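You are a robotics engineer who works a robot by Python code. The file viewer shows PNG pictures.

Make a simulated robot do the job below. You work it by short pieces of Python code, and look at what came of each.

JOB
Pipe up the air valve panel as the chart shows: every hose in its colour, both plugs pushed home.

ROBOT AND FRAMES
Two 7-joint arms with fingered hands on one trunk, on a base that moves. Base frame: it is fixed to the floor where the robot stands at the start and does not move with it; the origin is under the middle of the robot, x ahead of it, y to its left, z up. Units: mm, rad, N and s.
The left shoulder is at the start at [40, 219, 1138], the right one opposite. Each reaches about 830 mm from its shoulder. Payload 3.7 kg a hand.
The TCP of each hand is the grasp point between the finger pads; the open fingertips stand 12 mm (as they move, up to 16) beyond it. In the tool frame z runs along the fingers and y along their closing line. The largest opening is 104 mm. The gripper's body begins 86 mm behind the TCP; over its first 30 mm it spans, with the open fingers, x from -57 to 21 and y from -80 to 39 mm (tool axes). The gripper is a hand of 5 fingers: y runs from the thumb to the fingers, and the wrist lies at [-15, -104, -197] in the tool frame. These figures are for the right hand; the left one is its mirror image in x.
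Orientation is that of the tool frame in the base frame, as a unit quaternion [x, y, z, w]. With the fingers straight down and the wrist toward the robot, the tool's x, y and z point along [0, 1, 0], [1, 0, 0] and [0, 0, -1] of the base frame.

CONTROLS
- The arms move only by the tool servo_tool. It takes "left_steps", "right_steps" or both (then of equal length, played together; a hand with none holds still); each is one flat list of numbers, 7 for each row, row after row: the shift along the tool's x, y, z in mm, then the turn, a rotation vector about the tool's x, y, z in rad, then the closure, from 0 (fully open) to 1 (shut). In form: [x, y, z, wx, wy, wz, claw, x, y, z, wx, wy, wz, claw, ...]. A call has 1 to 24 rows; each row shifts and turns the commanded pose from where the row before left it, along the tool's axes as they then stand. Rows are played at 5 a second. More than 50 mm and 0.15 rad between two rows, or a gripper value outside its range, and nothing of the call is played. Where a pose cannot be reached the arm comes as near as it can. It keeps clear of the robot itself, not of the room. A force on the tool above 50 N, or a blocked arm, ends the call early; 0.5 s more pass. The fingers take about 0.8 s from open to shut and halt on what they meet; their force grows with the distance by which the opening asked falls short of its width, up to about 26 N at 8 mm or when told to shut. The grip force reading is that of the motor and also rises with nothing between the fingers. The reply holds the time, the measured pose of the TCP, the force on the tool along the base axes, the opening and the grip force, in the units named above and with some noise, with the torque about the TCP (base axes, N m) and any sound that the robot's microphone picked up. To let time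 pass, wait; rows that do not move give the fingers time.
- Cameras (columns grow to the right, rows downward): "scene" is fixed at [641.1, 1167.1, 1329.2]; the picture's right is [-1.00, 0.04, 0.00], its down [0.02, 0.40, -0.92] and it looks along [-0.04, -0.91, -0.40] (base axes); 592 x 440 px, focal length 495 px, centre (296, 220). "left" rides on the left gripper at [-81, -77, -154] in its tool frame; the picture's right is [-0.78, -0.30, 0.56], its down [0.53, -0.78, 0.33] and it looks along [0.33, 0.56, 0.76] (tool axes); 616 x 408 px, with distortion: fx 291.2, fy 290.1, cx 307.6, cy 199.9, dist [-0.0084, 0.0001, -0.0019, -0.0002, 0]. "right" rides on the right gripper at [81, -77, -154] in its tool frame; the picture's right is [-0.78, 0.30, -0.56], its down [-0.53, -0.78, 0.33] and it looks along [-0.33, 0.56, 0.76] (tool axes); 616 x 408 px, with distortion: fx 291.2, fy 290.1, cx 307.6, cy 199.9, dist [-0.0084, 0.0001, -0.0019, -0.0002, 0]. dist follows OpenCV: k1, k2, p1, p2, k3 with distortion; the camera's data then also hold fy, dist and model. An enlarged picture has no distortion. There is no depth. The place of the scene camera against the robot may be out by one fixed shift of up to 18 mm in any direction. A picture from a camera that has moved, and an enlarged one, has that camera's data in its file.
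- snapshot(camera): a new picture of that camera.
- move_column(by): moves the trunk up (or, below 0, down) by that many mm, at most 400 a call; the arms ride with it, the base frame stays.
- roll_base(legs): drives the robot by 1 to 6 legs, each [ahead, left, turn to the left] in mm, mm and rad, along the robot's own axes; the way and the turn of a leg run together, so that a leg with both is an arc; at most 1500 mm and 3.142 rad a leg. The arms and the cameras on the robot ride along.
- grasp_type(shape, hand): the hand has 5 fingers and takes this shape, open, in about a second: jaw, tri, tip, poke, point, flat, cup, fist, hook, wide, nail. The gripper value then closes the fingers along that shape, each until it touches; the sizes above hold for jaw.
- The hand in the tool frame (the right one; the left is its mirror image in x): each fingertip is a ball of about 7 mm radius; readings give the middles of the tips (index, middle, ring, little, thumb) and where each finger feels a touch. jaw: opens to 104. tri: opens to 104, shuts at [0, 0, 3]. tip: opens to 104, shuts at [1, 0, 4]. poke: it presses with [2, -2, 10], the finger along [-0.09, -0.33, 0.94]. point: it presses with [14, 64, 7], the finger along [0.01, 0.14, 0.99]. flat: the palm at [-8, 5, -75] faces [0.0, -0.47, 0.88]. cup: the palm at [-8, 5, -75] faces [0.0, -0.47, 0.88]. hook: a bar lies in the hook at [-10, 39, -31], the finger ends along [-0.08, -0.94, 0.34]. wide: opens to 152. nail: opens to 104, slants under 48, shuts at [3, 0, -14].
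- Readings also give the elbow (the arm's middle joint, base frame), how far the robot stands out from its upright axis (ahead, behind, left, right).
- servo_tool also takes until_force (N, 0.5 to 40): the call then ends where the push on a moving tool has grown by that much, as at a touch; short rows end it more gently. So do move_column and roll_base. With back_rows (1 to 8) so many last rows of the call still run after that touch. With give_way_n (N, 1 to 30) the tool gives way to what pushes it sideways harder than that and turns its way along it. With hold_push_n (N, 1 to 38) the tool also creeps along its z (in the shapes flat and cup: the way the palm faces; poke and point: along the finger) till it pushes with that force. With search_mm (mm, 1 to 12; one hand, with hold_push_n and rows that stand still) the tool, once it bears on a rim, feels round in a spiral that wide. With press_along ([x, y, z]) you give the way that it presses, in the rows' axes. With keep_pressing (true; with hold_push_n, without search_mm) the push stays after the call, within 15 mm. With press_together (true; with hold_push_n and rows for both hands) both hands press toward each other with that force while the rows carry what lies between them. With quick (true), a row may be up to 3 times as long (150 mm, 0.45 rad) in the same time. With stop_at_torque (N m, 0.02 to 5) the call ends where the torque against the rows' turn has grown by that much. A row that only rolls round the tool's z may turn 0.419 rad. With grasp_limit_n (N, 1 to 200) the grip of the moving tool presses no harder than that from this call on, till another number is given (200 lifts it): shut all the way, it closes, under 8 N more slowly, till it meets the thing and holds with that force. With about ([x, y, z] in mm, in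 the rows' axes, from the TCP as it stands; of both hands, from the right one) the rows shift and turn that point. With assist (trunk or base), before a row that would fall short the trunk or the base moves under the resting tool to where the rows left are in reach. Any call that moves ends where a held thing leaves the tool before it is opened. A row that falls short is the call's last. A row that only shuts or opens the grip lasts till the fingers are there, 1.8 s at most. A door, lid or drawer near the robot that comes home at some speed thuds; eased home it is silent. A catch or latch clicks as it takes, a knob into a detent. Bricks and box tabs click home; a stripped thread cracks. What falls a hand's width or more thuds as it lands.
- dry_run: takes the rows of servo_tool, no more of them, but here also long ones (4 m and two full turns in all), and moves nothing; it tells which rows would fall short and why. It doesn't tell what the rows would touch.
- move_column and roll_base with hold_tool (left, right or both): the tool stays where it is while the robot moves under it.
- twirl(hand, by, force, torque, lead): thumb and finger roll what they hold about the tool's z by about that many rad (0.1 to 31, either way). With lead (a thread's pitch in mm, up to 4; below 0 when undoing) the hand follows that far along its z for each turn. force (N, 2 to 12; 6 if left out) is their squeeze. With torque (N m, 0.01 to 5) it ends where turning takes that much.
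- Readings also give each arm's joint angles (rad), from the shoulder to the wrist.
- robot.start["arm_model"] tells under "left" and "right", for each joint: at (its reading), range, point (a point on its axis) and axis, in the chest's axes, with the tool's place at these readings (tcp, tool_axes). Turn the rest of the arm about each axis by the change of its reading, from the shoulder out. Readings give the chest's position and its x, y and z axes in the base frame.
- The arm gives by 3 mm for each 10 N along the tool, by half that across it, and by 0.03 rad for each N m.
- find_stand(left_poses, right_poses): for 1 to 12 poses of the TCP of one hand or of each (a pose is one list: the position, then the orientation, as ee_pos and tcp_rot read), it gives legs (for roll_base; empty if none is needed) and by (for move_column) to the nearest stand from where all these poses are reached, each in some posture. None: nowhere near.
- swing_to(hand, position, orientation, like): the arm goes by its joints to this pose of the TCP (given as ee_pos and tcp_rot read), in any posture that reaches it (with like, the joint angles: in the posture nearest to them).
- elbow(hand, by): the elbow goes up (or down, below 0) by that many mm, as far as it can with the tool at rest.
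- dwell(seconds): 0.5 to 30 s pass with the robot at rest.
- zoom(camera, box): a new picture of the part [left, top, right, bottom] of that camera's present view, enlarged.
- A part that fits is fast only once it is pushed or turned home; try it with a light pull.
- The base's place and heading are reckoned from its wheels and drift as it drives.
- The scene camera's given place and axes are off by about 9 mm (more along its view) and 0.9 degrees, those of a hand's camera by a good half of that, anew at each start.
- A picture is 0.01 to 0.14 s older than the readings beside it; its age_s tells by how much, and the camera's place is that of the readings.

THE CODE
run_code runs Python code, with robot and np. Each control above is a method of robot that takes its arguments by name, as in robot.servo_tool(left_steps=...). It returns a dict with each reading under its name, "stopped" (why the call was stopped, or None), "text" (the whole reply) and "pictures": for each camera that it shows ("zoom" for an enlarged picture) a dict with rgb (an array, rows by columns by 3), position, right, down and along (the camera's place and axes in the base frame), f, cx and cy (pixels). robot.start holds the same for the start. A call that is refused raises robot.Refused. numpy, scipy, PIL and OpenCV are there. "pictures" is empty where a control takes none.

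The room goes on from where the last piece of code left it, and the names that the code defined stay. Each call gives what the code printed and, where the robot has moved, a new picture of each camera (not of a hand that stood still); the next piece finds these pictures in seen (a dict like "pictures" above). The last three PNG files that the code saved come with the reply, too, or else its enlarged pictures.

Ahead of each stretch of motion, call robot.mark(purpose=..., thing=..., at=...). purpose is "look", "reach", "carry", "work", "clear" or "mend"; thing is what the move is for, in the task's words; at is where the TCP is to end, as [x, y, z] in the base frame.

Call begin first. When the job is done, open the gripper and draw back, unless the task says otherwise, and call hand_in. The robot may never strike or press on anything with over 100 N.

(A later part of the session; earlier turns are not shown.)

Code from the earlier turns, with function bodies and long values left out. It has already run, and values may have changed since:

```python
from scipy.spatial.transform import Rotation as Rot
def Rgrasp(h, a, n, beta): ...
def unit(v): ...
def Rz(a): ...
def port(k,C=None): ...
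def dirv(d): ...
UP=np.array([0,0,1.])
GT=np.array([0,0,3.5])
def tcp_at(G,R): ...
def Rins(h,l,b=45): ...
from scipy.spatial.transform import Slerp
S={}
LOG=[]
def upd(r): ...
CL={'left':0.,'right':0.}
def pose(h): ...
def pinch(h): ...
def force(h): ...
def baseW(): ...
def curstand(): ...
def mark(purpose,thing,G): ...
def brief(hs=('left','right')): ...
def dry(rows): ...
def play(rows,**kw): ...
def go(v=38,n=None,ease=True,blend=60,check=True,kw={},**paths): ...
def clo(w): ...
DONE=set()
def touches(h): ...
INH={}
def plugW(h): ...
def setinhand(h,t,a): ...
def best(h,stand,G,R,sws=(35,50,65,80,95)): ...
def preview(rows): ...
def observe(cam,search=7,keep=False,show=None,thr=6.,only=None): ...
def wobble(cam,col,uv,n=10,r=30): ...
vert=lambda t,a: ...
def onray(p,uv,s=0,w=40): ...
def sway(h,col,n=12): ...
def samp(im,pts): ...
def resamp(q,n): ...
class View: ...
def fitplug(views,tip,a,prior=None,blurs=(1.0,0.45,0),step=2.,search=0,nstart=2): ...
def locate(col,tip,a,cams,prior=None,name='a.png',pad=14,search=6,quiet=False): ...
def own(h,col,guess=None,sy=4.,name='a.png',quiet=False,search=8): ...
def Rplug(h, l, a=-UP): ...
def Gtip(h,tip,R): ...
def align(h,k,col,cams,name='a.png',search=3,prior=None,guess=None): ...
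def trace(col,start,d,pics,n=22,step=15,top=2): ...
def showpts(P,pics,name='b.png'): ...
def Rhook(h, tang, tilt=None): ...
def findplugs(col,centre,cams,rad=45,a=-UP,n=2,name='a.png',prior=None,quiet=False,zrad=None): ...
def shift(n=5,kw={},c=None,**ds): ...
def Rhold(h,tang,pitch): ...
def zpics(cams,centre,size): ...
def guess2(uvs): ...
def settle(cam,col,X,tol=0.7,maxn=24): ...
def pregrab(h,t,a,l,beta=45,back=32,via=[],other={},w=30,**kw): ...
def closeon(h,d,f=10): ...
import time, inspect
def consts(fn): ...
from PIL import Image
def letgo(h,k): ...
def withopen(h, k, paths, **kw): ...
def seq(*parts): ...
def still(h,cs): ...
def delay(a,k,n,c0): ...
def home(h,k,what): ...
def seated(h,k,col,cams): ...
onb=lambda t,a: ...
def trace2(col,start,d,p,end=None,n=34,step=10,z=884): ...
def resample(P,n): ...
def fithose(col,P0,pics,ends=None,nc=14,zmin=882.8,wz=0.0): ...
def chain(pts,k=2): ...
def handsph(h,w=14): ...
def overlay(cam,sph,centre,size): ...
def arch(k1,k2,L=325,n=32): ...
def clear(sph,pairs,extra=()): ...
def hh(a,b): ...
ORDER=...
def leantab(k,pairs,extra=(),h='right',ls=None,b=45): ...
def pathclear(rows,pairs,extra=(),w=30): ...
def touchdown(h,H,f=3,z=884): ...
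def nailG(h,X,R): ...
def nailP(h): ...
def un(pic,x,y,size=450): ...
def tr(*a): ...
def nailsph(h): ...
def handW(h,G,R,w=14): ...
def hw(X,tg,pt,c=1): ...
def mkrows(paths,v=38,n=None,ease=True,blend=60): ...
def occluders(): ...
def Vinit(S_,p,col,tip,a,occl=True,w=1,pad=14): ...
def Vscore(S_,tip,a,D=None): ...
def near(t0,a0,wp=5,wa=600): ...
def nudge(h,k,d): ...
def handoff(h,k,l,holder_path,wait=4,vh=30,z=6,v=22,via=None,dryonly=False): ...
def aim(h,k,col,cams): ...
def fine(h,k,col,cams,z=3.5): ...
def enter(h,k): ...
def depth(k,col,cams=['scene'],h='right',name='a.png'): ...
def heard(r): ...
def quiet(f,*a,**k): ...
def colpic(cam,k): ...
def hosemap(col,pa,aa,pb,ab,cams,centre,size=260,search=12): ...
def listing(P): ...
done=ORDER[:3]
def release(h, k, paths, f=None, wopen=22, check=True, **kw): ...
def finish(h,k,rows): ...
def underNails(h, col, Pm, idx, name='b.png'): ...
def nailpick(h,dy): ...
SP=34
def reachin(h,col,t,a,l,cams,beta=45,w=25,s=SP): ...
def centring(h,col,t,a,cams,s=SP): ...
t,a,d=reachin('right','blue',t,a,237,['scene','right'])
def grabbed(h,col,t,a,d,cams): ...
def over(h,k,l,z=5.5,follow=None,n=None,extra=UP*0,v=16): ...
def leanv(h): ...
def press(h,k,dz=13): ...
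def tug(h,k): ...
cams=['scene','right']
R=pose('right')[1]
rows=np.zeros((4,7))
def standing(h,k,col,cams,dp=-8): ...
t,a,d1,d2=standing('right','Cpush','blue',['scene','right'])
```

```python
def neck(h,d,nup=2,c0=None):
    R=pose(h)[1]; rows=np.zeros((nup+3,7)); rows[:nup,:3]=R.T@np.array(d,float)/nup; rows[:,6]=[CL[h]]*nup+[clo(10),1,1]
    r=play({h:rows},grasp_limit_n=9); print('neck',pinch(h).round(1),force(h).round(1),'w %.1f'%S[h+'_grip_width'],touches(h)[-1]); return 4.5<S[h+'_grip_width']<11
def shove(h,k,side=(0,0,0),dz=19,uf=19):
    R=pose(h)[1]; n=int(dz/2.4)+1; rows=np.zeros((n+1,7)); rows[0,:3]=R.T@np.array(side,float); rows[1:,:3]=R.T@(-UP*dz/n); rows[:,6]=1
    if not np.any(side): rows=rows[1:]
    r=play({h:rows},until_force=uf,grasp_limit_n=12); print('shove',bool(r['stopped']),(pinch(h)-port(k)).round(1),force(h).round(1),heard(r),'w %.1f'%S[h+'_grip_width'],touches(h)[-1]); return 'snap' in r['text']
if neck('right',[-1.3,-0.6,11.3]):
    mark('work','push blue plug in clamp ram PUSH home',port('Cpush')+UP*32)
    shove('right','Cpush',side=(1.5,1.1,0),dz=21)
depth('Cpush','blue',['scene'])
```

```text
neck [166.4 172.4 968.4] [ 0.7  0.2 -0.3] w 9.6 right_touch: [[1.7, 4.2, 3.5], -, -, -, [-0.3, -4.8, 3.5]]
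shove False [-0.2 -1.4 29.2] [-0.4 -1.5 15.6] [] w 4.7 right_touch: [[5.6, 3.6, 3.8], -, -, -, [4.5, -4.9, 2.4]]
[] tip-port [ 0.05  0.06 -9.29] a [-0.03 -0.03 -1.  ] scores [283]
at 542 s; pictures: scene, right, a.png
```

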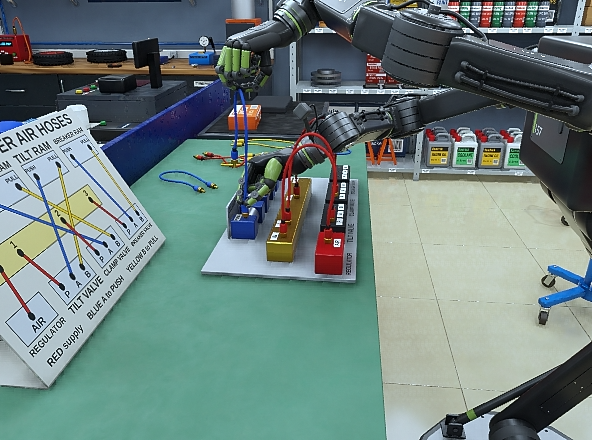

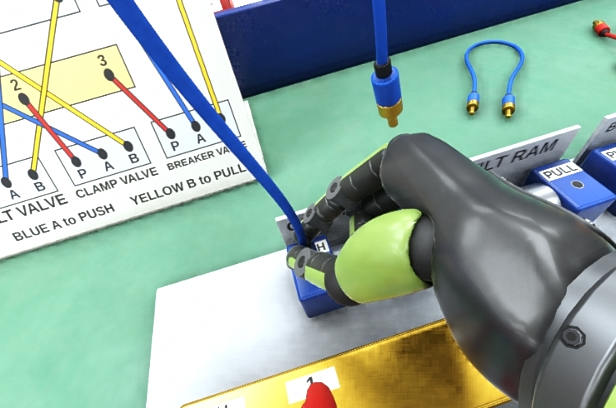

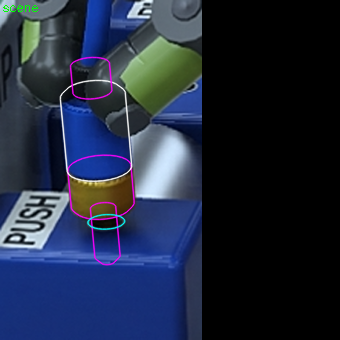

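```python
mark('mend','blue plug in clamp ram PUSH',port('Cpush')+UP*26)
R=pose('right')[1]; rows=np.zeros((5,7)); rows[:2,:3]=R.T@(UP*10)/2; rows[4,:3]=R.T@(-UP*5); rows[:,6]=[1,clo(6),clo(14),clo(20),clo(20)]
r=play({'right':rows}); brief(['right']); print(touches('right'))
t,a,d1,d2=standing('right','Cpush','blue',['scene','right'],-9)
```

```text
right joints allow a turn about the tool's z of: [1.222, -2.967]
right G [167.2 173.5 953. ] F [ 1.  -0.  -1.1] w 20.1 gf 0.1 elb [-151. -152. 1065.] q [ 1.14  0.39 -1.3   1.59  0.33 -1.12  2.12]
['right_fingertips: [[-0.7, 16.4, 3.7], [-8.7, -3.1, -47.8], [-25.4, -7.0, -54.6], [-35.6, -9.1, -62.3], [-0.7, -17.5, 2.8]]']
right ports 1 offset [-0.52 -0.45] spread [0. 0.]
[] tip-port [ 0.32 -0.57 -9.8 ] a [ 0.01  0.02 -1.  ] scores [306, 224]
right offset lateral -0.4 y 0.7 along 0.8 a [ 0.03 -0.01 -1.  ] score 243
[ 1.  -0.3 13.1] [ 0.  -0.6 13.2]
at 544 s; pictures: scene, right, z.png, a.png, b.png
```

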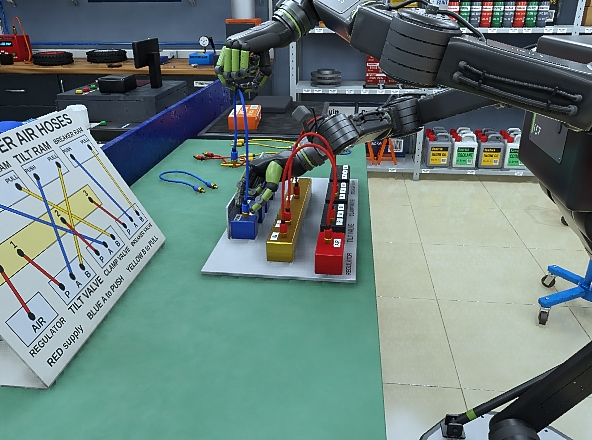

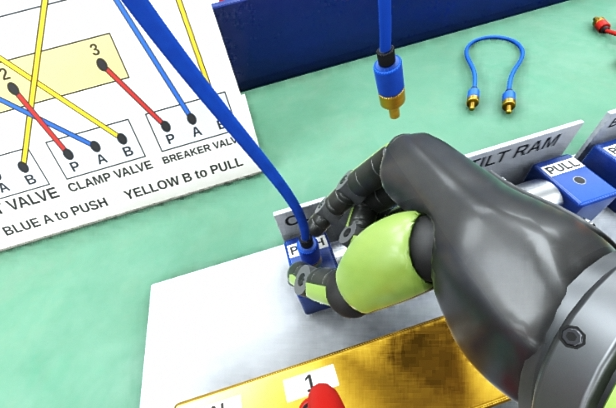

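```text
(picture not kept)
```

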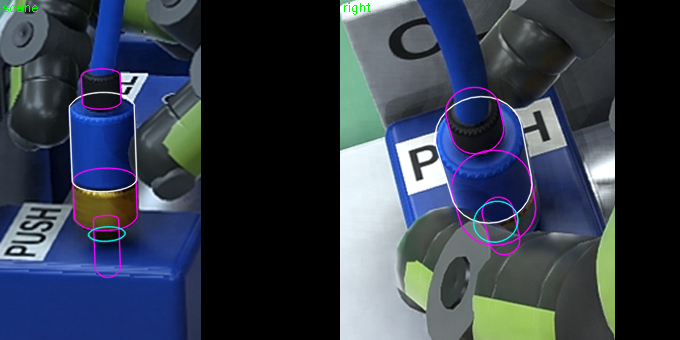

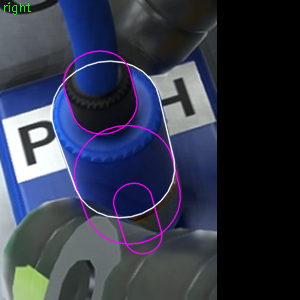

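```python
def rock(h,k,f=11,rad=1.2,n0=4,n=8,g=14):
    R=pose(h)[1]; l=leanv(h); y=np.cross(UP,l); pts=[np.zeros(3)]*(n0+1)+[rad*(np.cos(u)*l+np.sin(u)*y) for u in np.arange(n)*2*np.pi/min(n,6)]+[np.zeros(3)]*(1 if n else 0)
    rows=np.zeros((len(pts)-1,7)); rows[:,:3]=np.diff(pts,axis=0)@R; rows[:,6]=1
    r=play({h:rows},hold_push_n=f,press_along=[float(x) for x in R.T@-UP],grasp_limit_n=g)
    print('rock',r['stopped'],(pinch(h)-port(k)).round(1),force(h).round(1),heard(r),'w %.1f'%S[h+'_grip_width'],touches(h)); return 'snap' in r['text']
R=pose('right')[1]; rows=np.zeros((4,7)); rows[0,:3]=R.T@np.array([0.9,0.1,2]); rows[:,6]=[clo(19),clo(13),1,1]
r=play({'right':rows},grasp_limit_n=11); brief(['right']); print(touches('right'))
mark('work','push blue plug in clamp ram PUSH home',port('Cpush')+UP*21)
ok=rock('right','Cpush',n0=4,n=6); print(LOG[-1]['text'][-700:] if isinstance(LOG[-1],dict) else '')
depth('Cpush','blue',['scene'])
```

```text
right joints allow a turn about the tool's z of: [1.222, -2.967]
right G [169.  173.  954.6] F [-0.2 -0.6  0. ] w 11.4 gf 11.0 elb [-152. -157. 1068.] q [ 1.15  0.39 -1.3   1.59  0.33 -1.12  2.12]
['right_fingertips: [[0.8, 10.6, 3.7], [-7.8, -2.2, -56.6], [-25.0, -6.4, -63.9], [-35.6, -6.3, -69.3], [-0.2, -13.0, 3.4]]', 'right_touch: [[1.0, 6.4, 2.6], -, -, -, [1.5, -6.8, 3.7]]']
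rock None [ 0.2 -0.5 18.2] [ 0.3  0.2 10. ] ['heard: snap'] w 13.9 ['right_fingertips: [[-0.1, 10.6, 3.6], [-8.5, -1.4, -58.7], [-24.0, -3.8, -65.5], [-36.9, -5.1, -69.7], [1.7, -11.7, 1.6]]', 'right_touch: [[1.1, 7.4, 3.0], -, -, -, [2.0, -7.3, 3.5]]']

[] tip-port [  0.02   0.01 -12.8 ] a [-0.03 -0.   -1.  ] scores [253]
at 548 s; pictures: scene, right, a.png
```

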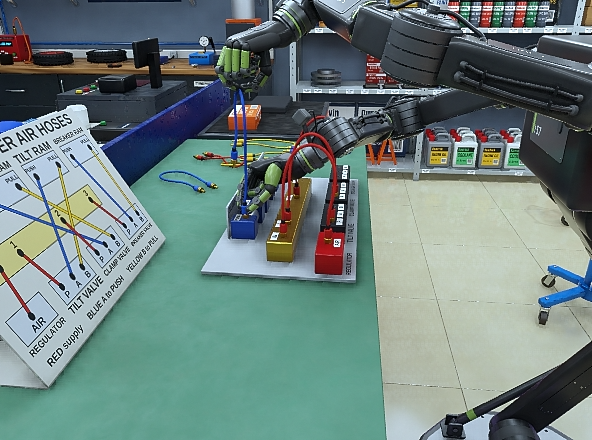

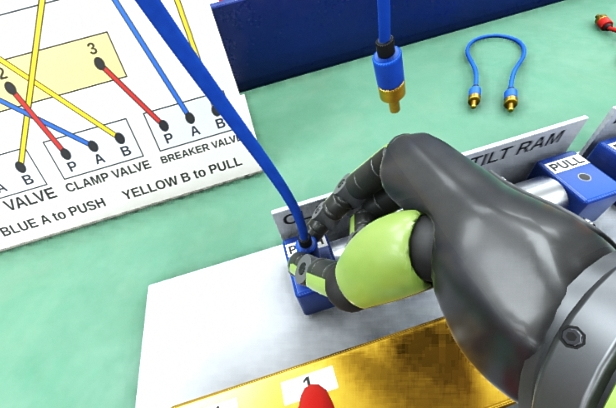

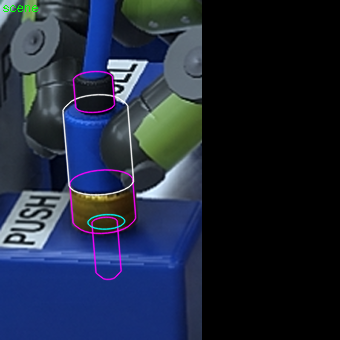

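```python
r=robot.snapshot(camera='scene'); print([k for k in r], r.get('right_ft_force'))
N=nailP('left'); o=findplugs('blue',N+[45,-55,-125],['left','right','scene'],rad=35,a=unit([.2,-.25,-.95]),n=1,name='b.png'); tB,aB=o[0][:2]; print(N,tB-aB*31-N)
```

```text
['stopped', 'text', 'taken', 'pictures'] None
G [ 202.   108.1 1039.3] tip [ 205.6  100.5 1009.5] a [ 0.12 -0.25 -0.96] scores [275, 451, 398] coarse 5.37
[ 172.7   164.19 1180.91] [  29.27  -56.13 -141.6 ]
at 548 s; pictures: b.png
```

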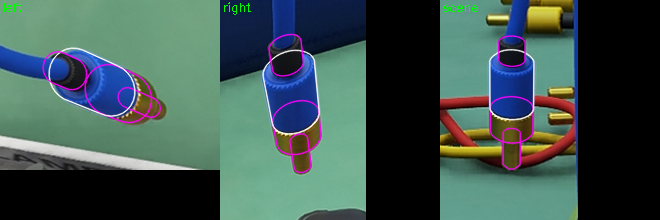

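```python
def tug(h,k):
    f=max(force(h)[2],0); dz=f*0.9+2.2
    r=shift(4 if f>3 else 2,kw=dict(until_force=float(f+2.2)),**{h:UP*dz}); print('pull',bool(r['stopped']),(pinch(h)-port(k)).round(1),force(h).round(1),heard(r)); return force(h)[2]
tug('right','Cpush'); depth('Cpush','blue',['scene'])
def hang(N,tB,aB,XH,dtg): Q=Rz(np.radians(dtg)); return np.array(XH)+Q@(tB-aB*SP-N),Q@aB
XH=np.array([125,54,1144.]); G2,a2=hang(N,tB,aB,XH,-61); R2=Rgrasp('right',a2,dirv(302),np.radians(45)); G0=pinch('right'); R0=pose('right')[1]; print(G2,a2)
paths={'right':[(G0+dirv(237)*26+UP*34,R0,clo(24)),(np.array([142,112,1062]),Rins('right',250),clo(28)),(np.array([135,-12,1050]),Rins('right',290),clo(30)),(G2+dirv(302)*42,R2,clo(32))],
       'left':[hw(N+[2,0,0],123,16),hw(XH,62,8)]}
def release(h,k,paths,wopen=21,lag=0,vl=18,**kw):
    # open, then the inserting hand follows its path; the other starts lag rows later
    c0=CL[h]; CL[h]=clo(wopen); a=mkrows({h:paths[h]},**kw)[h]; CL[h]=c0
    o={h:np.r_[still(h,[clo(wopen-4),clo(wopen)])[h],a]}
    for g in paths:
        if g!=h: b=mkrows({g:paths[g]},v=vl,ease=4.5 if CL[g]==1 else True)[g]; n=max(len(o[h]),len(b)+lag); o={h:delay(o[h],0,n,1),g:delay(b,lag,n,CL[g])}
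    tx=dry(o); prs=[p for p in ORDER if all(x in DONE or x==k for x in p)]; print(len(o[h]),tx,pathclear(o,prs,extra=[k],w=22))
    return o if tx.startswith('every') else None
rows=release('right','Cpush',paths,lag=7,vl=22,v=28)
print(hh(handW('right',G2,R2),handW('left',*hw(XH,62,8)[:2])),clear(handW('right',G2,R2),done),best('right',curstand(),G2,R2))
```

```text
pull False [-0.2 -2.  20.2] [-0.7  1.2  0.5] []
[] tip-port [  0.06  -0.03 -12.78] a [ 0.  0. -1.] scores [261]
[  90.57    1.85 1005.29] [-0.16 -0.22 -0.96]
28 every row is in reach {'right': [('plug', ((1, 'Cpush'), 0)), ('hose', ((-25, 'CP'), 5)), ('panel', (6, 0))], 'left': [('plug', ((151, 'M2'), 27)), ('hose', ((54, 'CP'), 27)), ('panel', (191, 26))], 'hands': (27, 7)}
73 {'plug': (44, 'M2'), 'hose': (44, 'CP'), 'panel': 65} (0.71, 80)
at 550 s; pictures: scene, a.png
```

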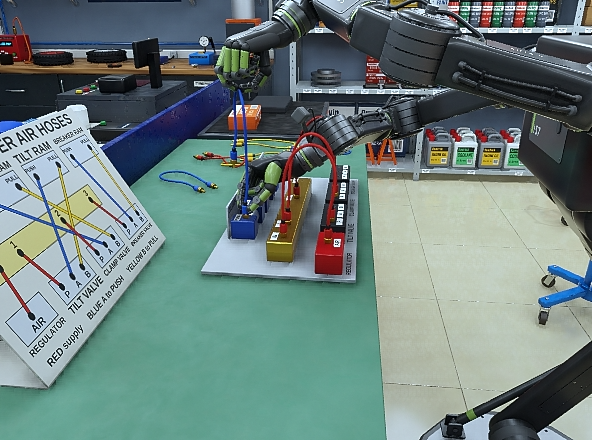

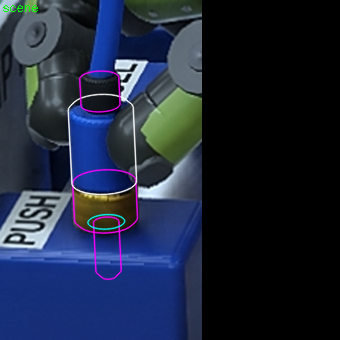

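```python
def tug(h,k):
    for i in range(2):
        f=force(h)[2]
        if f<-0.9: break
        dz=f*1.0+2.4; r=shift(4 if f>3 else 1,kw=dict(until_force=float(max(f,0)+2.5)),**{h:UP*dz}); print('pull',bool(r['stopped']),(pinch(h)-port(k)).round(1),force(h).round(1),heard(r))
    return force(h)[2]
tug('right','Cpush'); depth('Cpush','blue',['scene'])
from scipy.spatial import cKDTree
BOX=[([-30,-195,880],[18,295,931]),([60,-90,880],[104,280,931]),([148,-195,880],[192,195,931]),([196,-200,880],[201,200,958]),([-90,-600,800],[540,800,881])]
def obstacles(extra=(),curves=(),plugs=()):
    hose=[resample(arch(*p),50)[0] for p in ORDER if all(x in DONE or x in extra for x in p)]+[resample(np.array(c,float),30)[0] for c in curves]
    pl=[port(k)+UP*z for k in set(DONE)|set(extra) for z in (5,12,19,26)]+[t-a*s for t,a in plugs for s in (2,10,18,26,34,40)]
    return cKDTree(np.vstack(hose)),cKDTree(np.array(pl))
def clearances(sph,ob):
    C=sph[...,:3]; r=sph[...,3]; a=ob[0].query(C)[0]-r-2.7; b=ob[1].query(C)[0]-r-7
    c=np.min([np.linalg.norm(np.maximum(np.maximum(np.array(lo)-C,C-np.array(hi)),0),axis=-1) for lo,hi in BOX],0)-r
    return a.min(-1),b.min(-1),c.min(-1)
def route(h,vias,Gend,Rend,ob,other=None,w=24,it=1500,want=14,start=None,seed=0):
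    G0,R0=start or (pinch(h),pose(h)[1]); x0=np.array(vias,float); loc=nailsph(h) if S[h+'_shape']=='nail' else handsph(h,w); Pl=loc[:,:3]-GT
    def Rv(l): return Rins(h,l)
    def ev(x,show=False):
        G=np.vstack([G0,x[:,:3],Gend]); RR=Rot.from_matrix([R0]+[Rv(l) for l in x[:,3]]+[Rend]); an=(RR[:-1].inv()*RR[1:]).magnitude(); L=np.hypot(np.linalg.norm(np.diff(G,axis=0),axis=1),an*150)+1e-3; T_=np.r_[0,np.cumsum(L)]
        u=np.linspace(0,T_[-1]*0.99999,36); g=np.c_[[np.interp(u,T_,G[:,i]) for i in range(3)]].T; g[1:-1]=(g[:-2]+2*g[1:-1]+g[2:])/4; M_=Slerp(T_,RR)(u).as_matrix()
        C=g[:,None]+np.einsum('nij,kj->nki',M_,Pl); sph=np.concatenate([C,np.broadcast_to(loc[:,3:],C.shape[:2]+(1,))],2); a,b,c=clearances(sph,ob)
        d=np.full(len(u),99.) if other is None else (np.linalg.norm(C[:,:,None]-other[:,:3],axis=3)-loc[:,3][:,None]-other[:,3]).min((1,2))
        if show: print('route length %.0f'%T_[-1],'hose %.0f plug %.0f panel %.0f hands %.0f'%(a[2:].min(),b[2:].min(),c[2:].min(),d.min()))
        m=lambda v,k: np.sum(np.maximum(k-v,0)**2)
        return T_[-1]*1.2+m(a,want)*.25+m(b,want)*.5+m(c,want)*.5+m(d,25)*.6
    rg=np.random.default_rng(seed); bx=x0.copy(); be=ev(bx)
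    for i in range(it):
        sg=18*(1-i/it)+2; x=bx+rg.normal(size=bx.shape)*sg*[1,1,1,.5]*(rg.random(bx.shape)<0.35); e=ev(x)
        if e<be: bx,be=x,e
    ev(bx,True); print(bx.round().tolist()); return [(v[:3],Rv(v[3]),clo(w+2)) for v in bx]+[(Gend,Rend,clo(32))]
def heldcurves(k,N,tB,aB,tg):
    A_=port(k)+UP*33; e=dirv(tg); return [[A_,A_+UP*40+e*4,(A_+N)/2+UP*30+e*28,N+e*22-UP*18,N],[N,N-e*25-UP*15,tB-aB*90,tB-aB*46]]
ob=obstacles(['Cpush'],heldcurves('Cpush',N,tB,aB,120),[(tB,aB)]); oth=handW('left',pinch('left'),pose('left')[1])[::2]
t0=time.time(); paths['right']=route('right',[[155,155,1000,237],[142,112,1085,250],[135,-12,1060,290]],G2+dirv(302)*42,R2,ob,oth,w=21); print(time.time()-t0)
rows=release('right','Cpush',paths,lag=7,vl=22,v=28)
```

```text
pull False [-0.1 -0.9 21.7] [-0.8  1.2 -2.8] []
[] tip-port [  0.12   0.01 -12.52] a [ 0.  0. -1.] scores [259]
route length 423 hose 6 plug 11 panel 21 hands 23
[[156.0, 164.0, 1046.0, 234.0], [141.0, 174.0, 1050.0, 258.0], [135.0, 73.0, 1050.0, 290.0]]
7.805474758148193
28 every row is in reach {'right': [('plug', ((1, 'Cpush'), 0)), ('hose', ((8, 'CP'), 10)), ('panel', (7, 0))], 'left': [('plug', ((151, 'M2'), 27)), ('hose', ((54, 'CP'), 27)), ('panel', (191, 26))], 'hands': (11, 12)}
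at 550 s; pictures: scene, a.png
```

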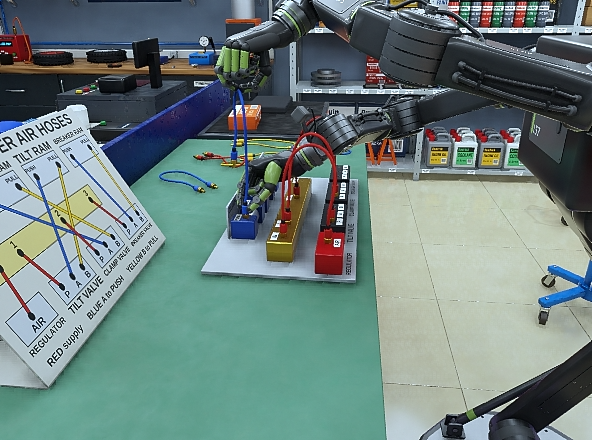

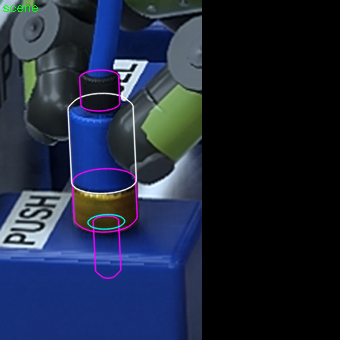

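```python
rows=release('right','Cpush',paths,lag=10,vl=24,v=32)
mark('reach','second plug of the blue clamp hose',G2+dirv(302)*42)
r=finish('right','Cpush',rows)
settle('right','blue',G2,tol=1.0,maxn=10)
o=findplugs('blue',G2,['left','right'],rad=40,a=a2,n=1,name='b.png')
```

```text
30 every row is in reach {'right': [('plug', ((1, 'Cpush'), 0)), ('hose', ((8, 'CP'), 9)), ('panel', (7, 0))], 'left': [('plug', ((151, 'M2'), 29)), ('hose', ((54, 'CP'), 29)), ('panel', (191, 28))], 'hands': (19, 9)}
left joints allow a turn about the tool's z of: [1.047, -1.222] | right joints allow a turn about the tool's z of: [1.745, -0.524]
right G [ 112.8  -33.9 1008.3] F [-0.   0.3 -1.2] w 31.5 gf 0.0 elb [-166. -223. 1138.] q [ 1.35  0.63 -1.07  0.89  1.87 -1.48 -0.03]
left G [ 127.7   55.5 1128.8] F [ 0.4  0.5 -1.1] w 0.2 gf 4.7 elb [-115.  384. 1233.] q [ 1.71  0.04 -1.34  1.2   1.12 -1.23  0.7 ]
settle [0.8 1.5 0.4 0.2]
G [  85.8    4.5 1003.1] tip [ 80.4  -2.4 973.4] a [-0.17 -0.22 -0.96] scores [344, 258] coarse 3.66
at 560 s; pictures: scene, right, left, b.png
```

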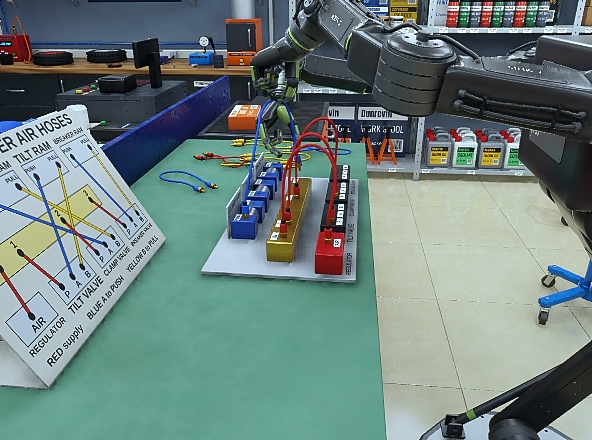

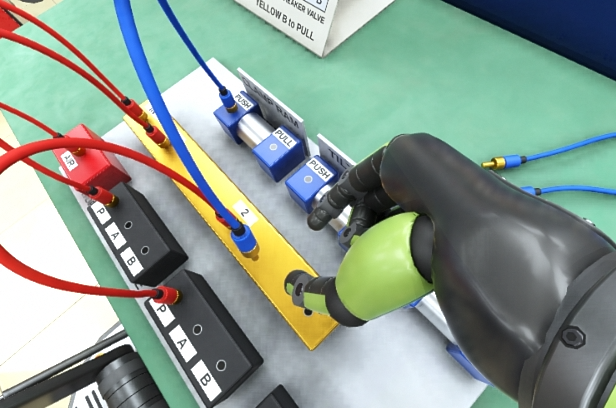

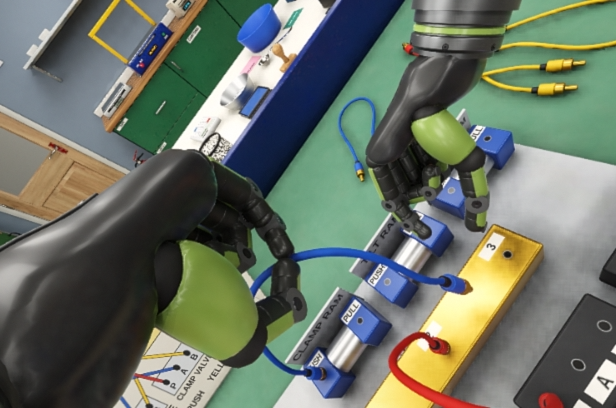

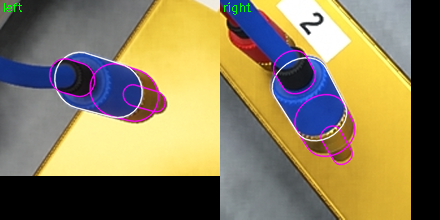

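```python
t,a=o[0][:2]; mark('reach','second plug of the blue clamp hose',t-a*SP)
t,a,d=reachin('right','blue',t,a,303,['left','right'])
```

```text
right joints allow a turn about the tool's z of: [1.571, -0.698]
right G [  86.3    5.2 1004.7] F [-0.4 -0.3 -0.4] w 24.4 gf 0.1 elb [-167. -230. 1125.] q [ 1.3   0.66 -1.07  1.1   1.86 -1.42  0.12]
tip [ 81.8  -3.3 972. ] a [-0.17 -0.22 -0.96] G [  87.     3.7 1001.8] az 233 scores [282, 339]
stereo offsets lateral -1.4 y 0.5 along 0.0
right offset lateral -1.5 y 0.5 along 2.4 a [-0.17 -0.23 -0.96] score 386
['right_fingertips: [[0.1, 20.1, 3.1], [-7.2, -3.5, -45.7], [-25.3, -8.0, -55.1], [-36.4, -8.5, -62.4], [0.2, -21.7, 3.2]]']
d [ 0.7 -0.6 -0. ]
at 563 s; pictures: scene, right, b.png, a.png
```

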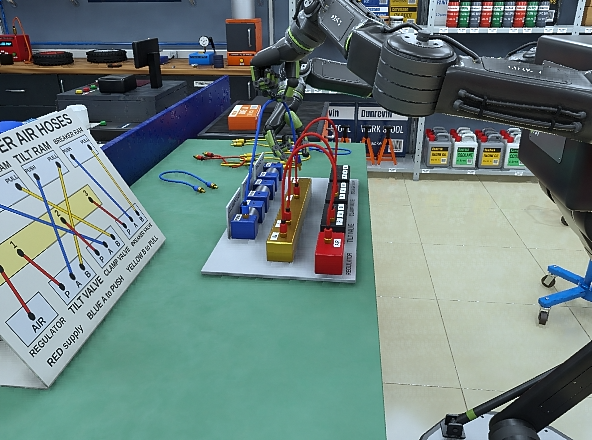

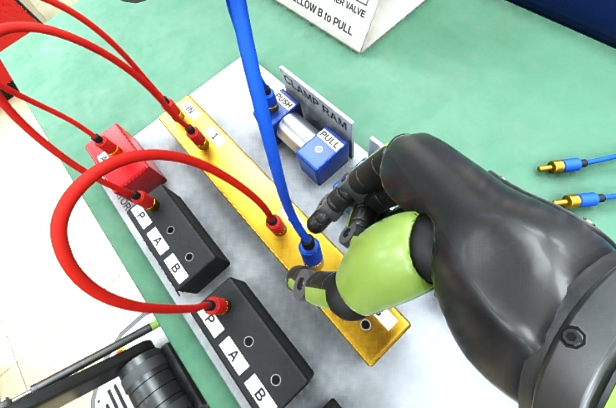

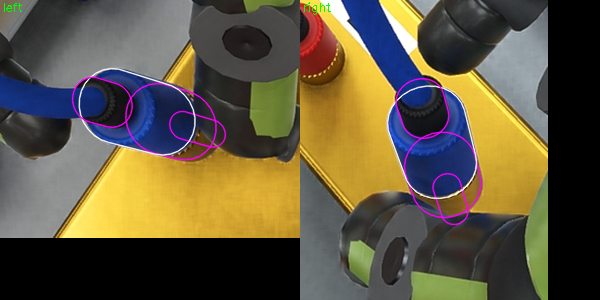

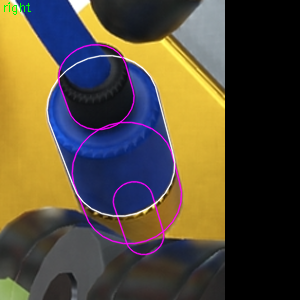

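```python
cams=['left','right']
def peek(h,G,R,X):
    P=tcp_at(G,R); c=P+R@np.array([-81 if h=='left' else 81,-77,-154]); s=1 if h=='left' else -1; al=R@np.array([.33*s,.56,.76]); rt=R@np.array([-.78,-.3*s,.56*s]); dn=np.cross(al,rt); v=X-c
    return 'az %.0f el %.0f dist %.0f u %.2f v %.2f'%(np.degrees(np.arctan2(-v[1],-v[0]))%360,np.degrees(np.arcsin(-v[2]/np.linalg.norm(v))),np.linalg.norm(v),v@rt/(v@al),v@dn/(v@al))
LP=hw([-45,125,1135],48,28,clo(20)); print(peek('left',*LP[:2],port('CA')),best('left',curstand(),*LP[:2]))
if grabbed('right','blue',t,a,d,cams):
    N=nailP('left'); rows=handoff('right','CA',306,[hw(N+[-4,4,46],60,10,clo(34)),hw([30,100,1175],52,22,clo(26)),LP],wait=4,v=20)
```

```text
az 141 el 49 dist 385 u 0.51 v 0.21 (0.26, 35)
right joints allow a turn about the tool's z of: [1.571, -0.698]
right G [  86.3    5.2 1004.7] F [ 0.7  0.1 -0.2] w 13.3 gf 9.6 elb [-167. -230. 1125.] q [ 1.3   0.66 -1.07  1.1   1.86 -1.42  0.12]
['right_fingertips: [[1.2, 11.3, 3.5], [-8.2, -2.7, -56.4], [-24.6, -5.3, -63.1], [-35.8, -6.6, -68.1], [0.5, -13.0, 1.9]]', 'right_touch: [[1.5, 5.2, 2.8], -, -, -, [0.6, -6.4, 2.4]]']
tip [ 82.   -2.4 972.5] a [-0.15 -0.2  -0.97] G [  86.6    3.9 1002.5] az 234 scores [235, 185]
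right in hand: tip [-24.3   1.   26.3] a [-0.71  0.03  0.71] beta 44.9 s 33.3 axis off [-0.8 -0.  -0.8]
12 every row is in reach (0.83, 65) {'left': [('plug', ((147, 'TP'), 11)), ('hose', ((55, 'CP'), 0)), ('panel', (190, 11))], 'right': [('plug', ((18, 'CP'), 10)), ('hose', ((22, 'CP'), 10)), ('panel', (33, 11))], 'hands': (70, 0)}
at 565 s; pictures: scene, right, b.png
```

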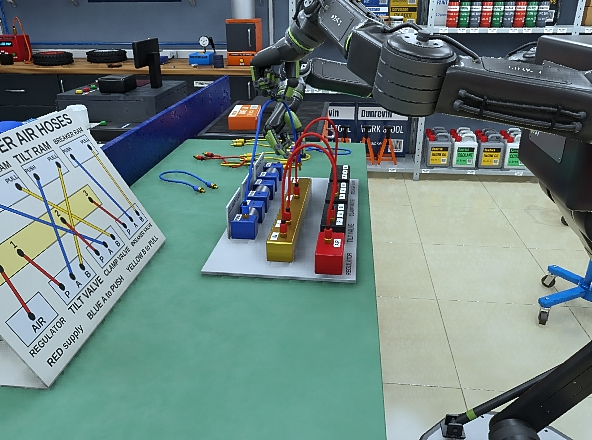

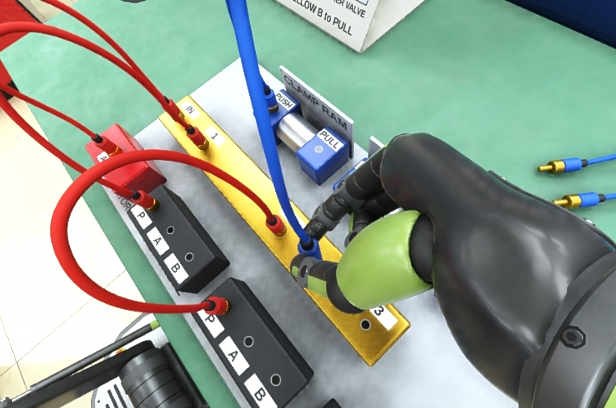

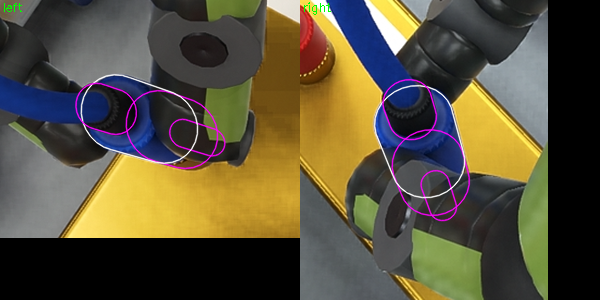

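```python
mark('carry','blue hose plug to clamp valve A',port('CA')+UP*39)
r=play(rows); brief(); print(touches('right'))
t,a=aim('right','CA','blue',['left','right'])
```

```text
left joints allow a turn about the tool's z of: [3.84, -1.92] | right joints allow a turn about the tool's z of: [2.793, -1.396]
left G [ -38.1  121.9 1118.2] F [0.7 0.6 0.3] w 19.9 gf 0.0 elb [-152.  544. 1176.] q [ 1.5   0.56 -1.27  2.27  0.74 -1.16  1.06]
right G [  0.3  -0.3 972.5] F [0.7 0.  0.1] w 13.9 gf 9.9 elb [-265. -305. 1093.] q [ 0.95  0.98 -0.95  1.6   2.   -1.09  0.03]
['right_fingertips: [[1.2, 11.3, 3.5], [-7.7, -2.2, -59.3], [-25.6, -4.4, -64.8], [-36.7, -5.0, -70.6], [0.9, -12.2, 1.9]]', 'right_touch: [[0.9, 6.5, 3.6], -, -, -, [0.9, -7.7, 3.0]]']
right ports 3 offset [-0.23 -0.31] spread [0.38 0.17]
['left ring 10.4 [ 1.6 -1.9]'] tip-port [-2.22 -5.01 10.08] a [-0.09 -0.13 -0.99] scores [333, 176]
right in hand: tip [-24.1  -3.4  24.3] a [-0.74 -0.1   0.67] beta 47.9 s 32.0 axis off [-0.5 -0.1 -0.5]
at 570 s; pictures: scene, right, left, z.png, a.png
```

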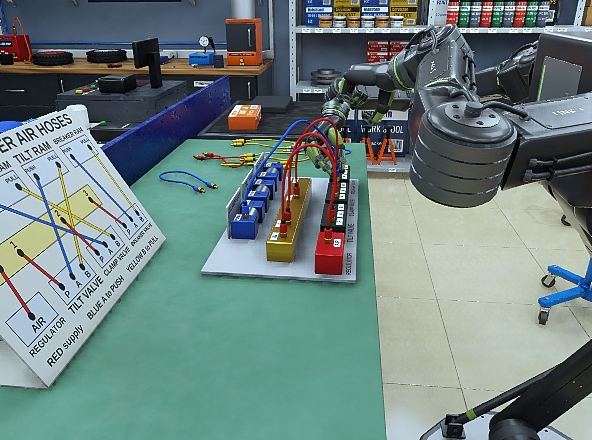

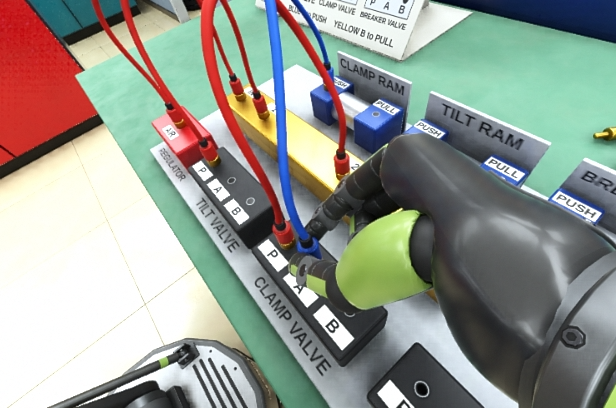

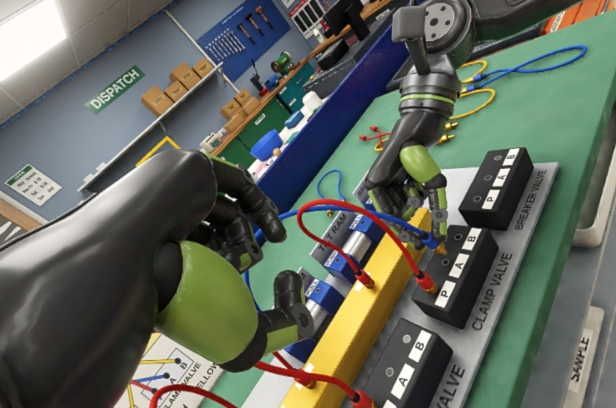

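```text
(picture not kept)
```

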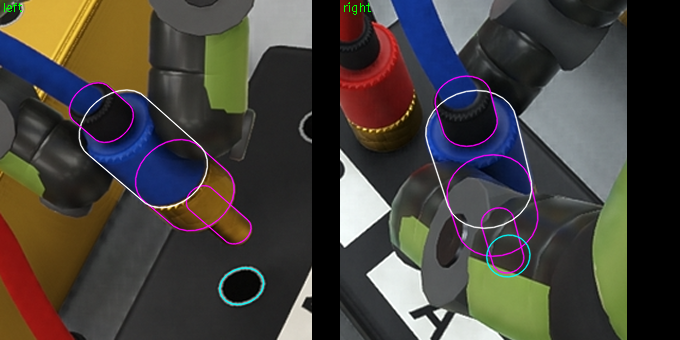

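```python
def home(h,k,what):
    mark('work','push '+what+' home',pinch(h)+port(k)-plugW(h)[0]-UP*12.7)
    z=enter(h,k)
    if z>-3.5: print('not entered'); return False
    if not rock(h,k,n0=3,n=6): return False
    tug(h,k); return True
ok=fine('right','CA','blue',['left','right'],z=4); print(ok,touches('right'),force('right'))
```

```text
right ports 3 offset [0.71 0.82] spread [0.05 0.57]
['left ring 8.0 [ 1.6 -1.6]'] tip-port [ 0.36 -1.42  4.03] a [ 0.02 -0.04 -1.  ] scores [294, 181]
right in hand: tip [-25.8  -3.9  24.1] a [-0.77 -0.11  0.63] beta 50.6 s 33.2 axis off [-0.3 -0.2 -0.4]
True ['right_fingertips: [[1.2, 11.3, 3.5], [-7.7, -2.2, -59.3], [-25.6, -4.4, -64.8], [-36.7, -5.0, -70.6], [0.9, -12.2, 1.9]]', 'right_touch: [[0.1, 7.5, 2.7], -, -, -, [0.8, -7.0, 3.1]]'] [-0.01  0.71 -0.5 ]
at 572 s; pictures: scene, right, z.png, a.png
```

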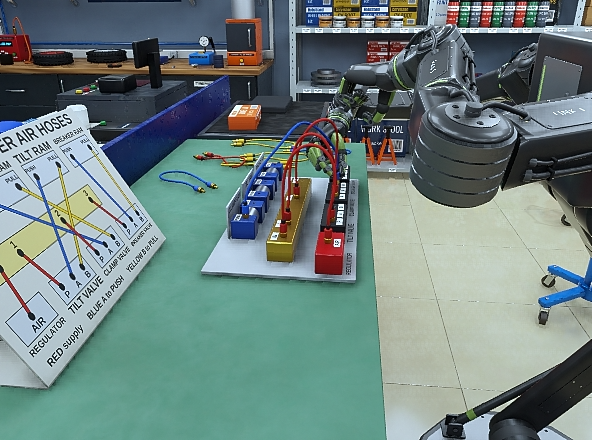

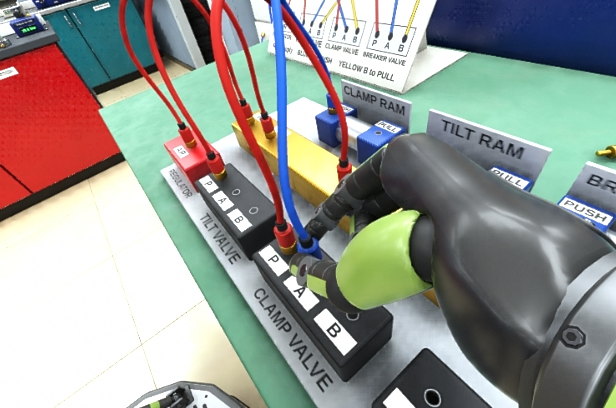

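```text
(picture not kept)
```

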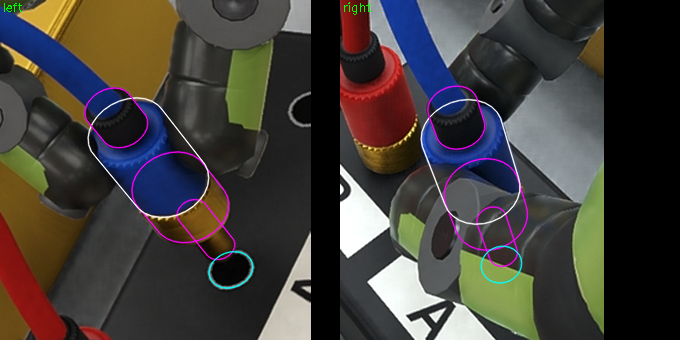

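```python
ok=home('right','CA','blue plug in clamp valve A'); depth('CA','blue',['left','right'])
```

```text
enter True [-1.6  1.1 -6.9] [ 0.1 -0.3 -0.5] False
rock None [-1.   1.5 22.3] [-0.5 -0.3 11. ] [] w 12.3 ['right_fingertips: [[1.0, 11.3, 4.0], [-7.7, -2.2, -59.3], [-25.6, -4.4, -64.8], [-36.7, -5.0, -70.6], [2.2, -11.0, 2.4]]', 'right_touch: [[0.7, 6.2, 3.3], -, -, -, [1.2, -7.0, 2.6]]']
left ports 8 offset [-1.96  2.02] spread [0.34 0.56]
right ports 3 offset [-0.78 -1.51] spread [0.13 0.34]
[] tip-port [-0.12 -0.14 -7.54] a [-0.01 -0.06 -1.  ] scores [266, 171]
at 576 s; pictures: scene, right, z.png, a.png
```

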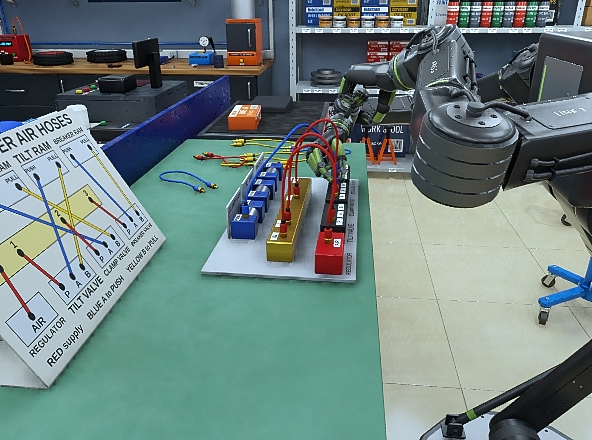

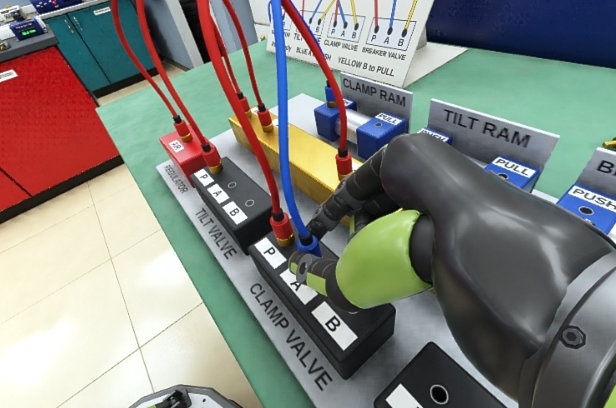

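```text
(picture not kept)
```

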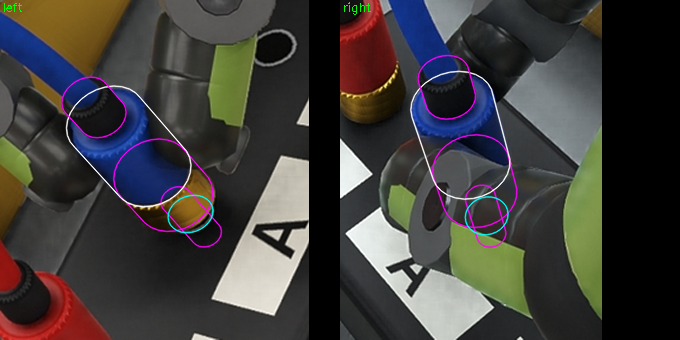

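```python
def rock(h,k,f=11,rad=1.2,n0=3,n=6,g=14,side=(0,0,0)):
    R=pose(h)[1]; l=leanv(h); y=np.cross(UP,l); s=np.array(side,float)
    pts=[np.zeros(3)]+[s*min(1,(i+1)/2) for i in range(n0)]+[s+rad*(np.cos(u)*l+np.sin(u)*y) for u in np.arange(n)*2*np.pi/min(max(n,1),6)]+[s]*(1 if n else 0)
    rows=np.zeros((len(pts)-1,7)); rows[:,:3]=np.diff(pts,axis=0)@R; rows[:,6]=1
    r=play({h:rows},hold_push_n=f,press_along=[float(x) for x in R.T@-UP],grasp_limit_n=g)
    print('rock',r['stopped'],(pinch(h)-port(k)).round(1),force(h).round(1),heard(r),'w %.1f'%S[h+'_grip_width'],touches(h)[-1]); return 'snap' in r['text']
def lean_of(h,k,col,cams,dp=-9,name='a.png'):
    t,a=align(h,k,col,cams,name=name,search=0,guess=(port(k)+UP*dp,-UP),prior=lambda t,a:400*np.sum((a+UP)**2)+20*np.sum((t-port(k))[:2]**2)); return t[2]-port(k)[2],a
ok=rock('right','CA',f=11.5,side=(-0.5,-2.8,0),n0=3,n=6)
dp,a=lean_of('right','CA','blue',['left','right'],-12 if ok else -9)
```

```text
rock None [-1.5  0.6 18.3] [-0.   0.7  8.8] ['heard: snap'] w 12.2 right_touch: [[1.9, 7.1, 3.2], -, -, -, [0.1, -6.2, 2.8]]
left ports 7 offset [-1.55  2.65] spread [0.32 0.65]
right ports 4 offset [-0.45 -0.3 ] spread [0.36 0.17]
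[] tip-port [  0.05  -0.25 -12.63] a [-0. -0. -1.] scores [234, 185]
at 578 s; pictures: scene, right, z.png, a.png
```

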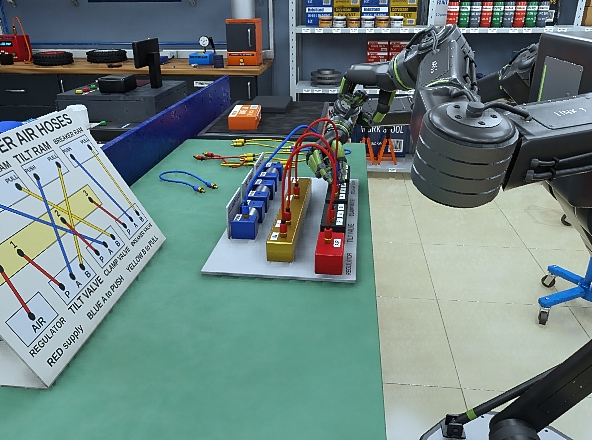

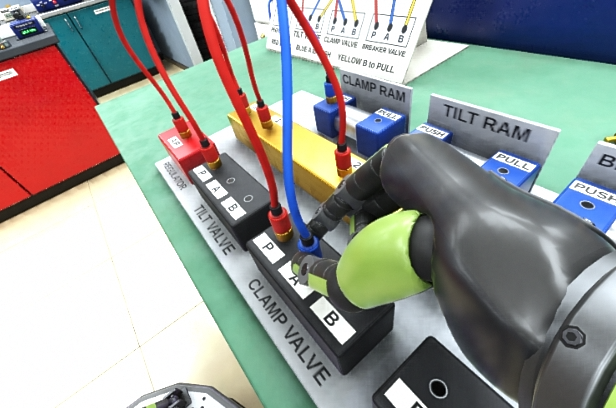

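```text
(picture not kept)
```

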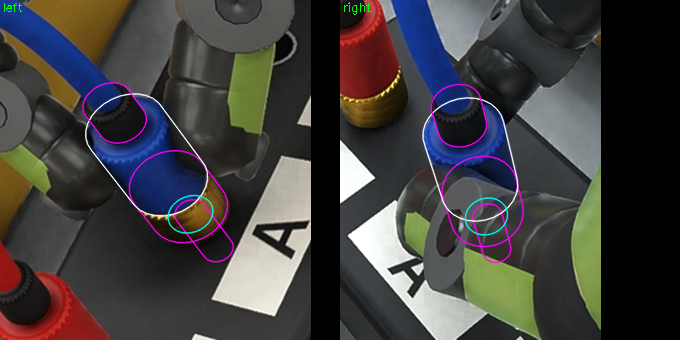

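```python
tug('right','CA'); depth('CA','blue',['left','right'])
p=zpics(['left'],[200,-420,885],480)[0]; Image.fromarray(p['rgb']).resize((1232,816),Image.LANCZOS).save('b.png'); print(S['stands out'],S['trunk travel left (down, up)'],baseW())
```

```text
pull False [-1.5 -0.6 23.6] [-1.2  1.5 -3.6] []
left ports 8 offset [-1.57  2.06] spread [0.35 0.48]
right ports 4 offset [-0.19 -0.21] spread [0.12 0.24]
[] tip-port [  0.22  -0.13 -12.43] a [-0.01  0.05 -1.  ] scores [217, 155]
[545.0, 323.0, 440.0, 552.0] [-428.0, 43.0] [-468.71  166.95    0.23]
at 580 s; pictures: scene, right, z.png, a.png, b.png
```

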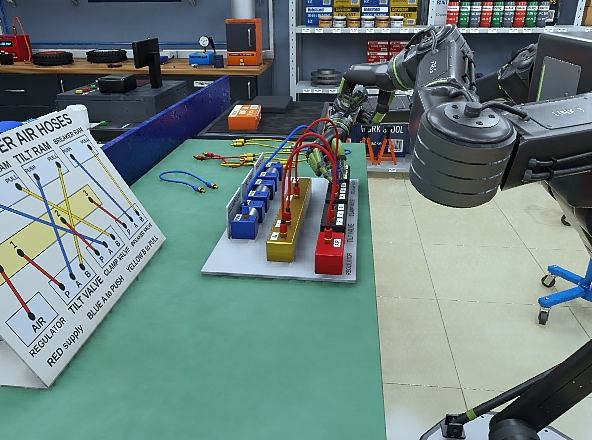

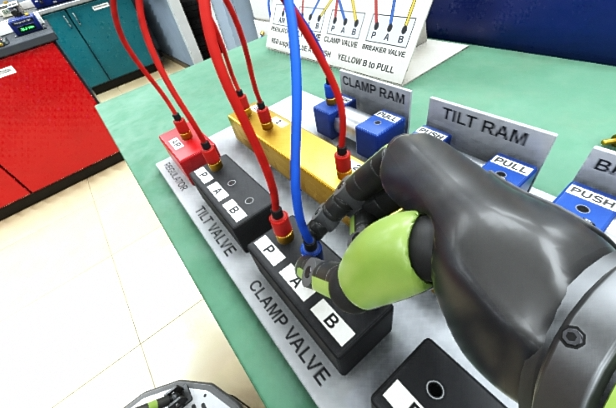

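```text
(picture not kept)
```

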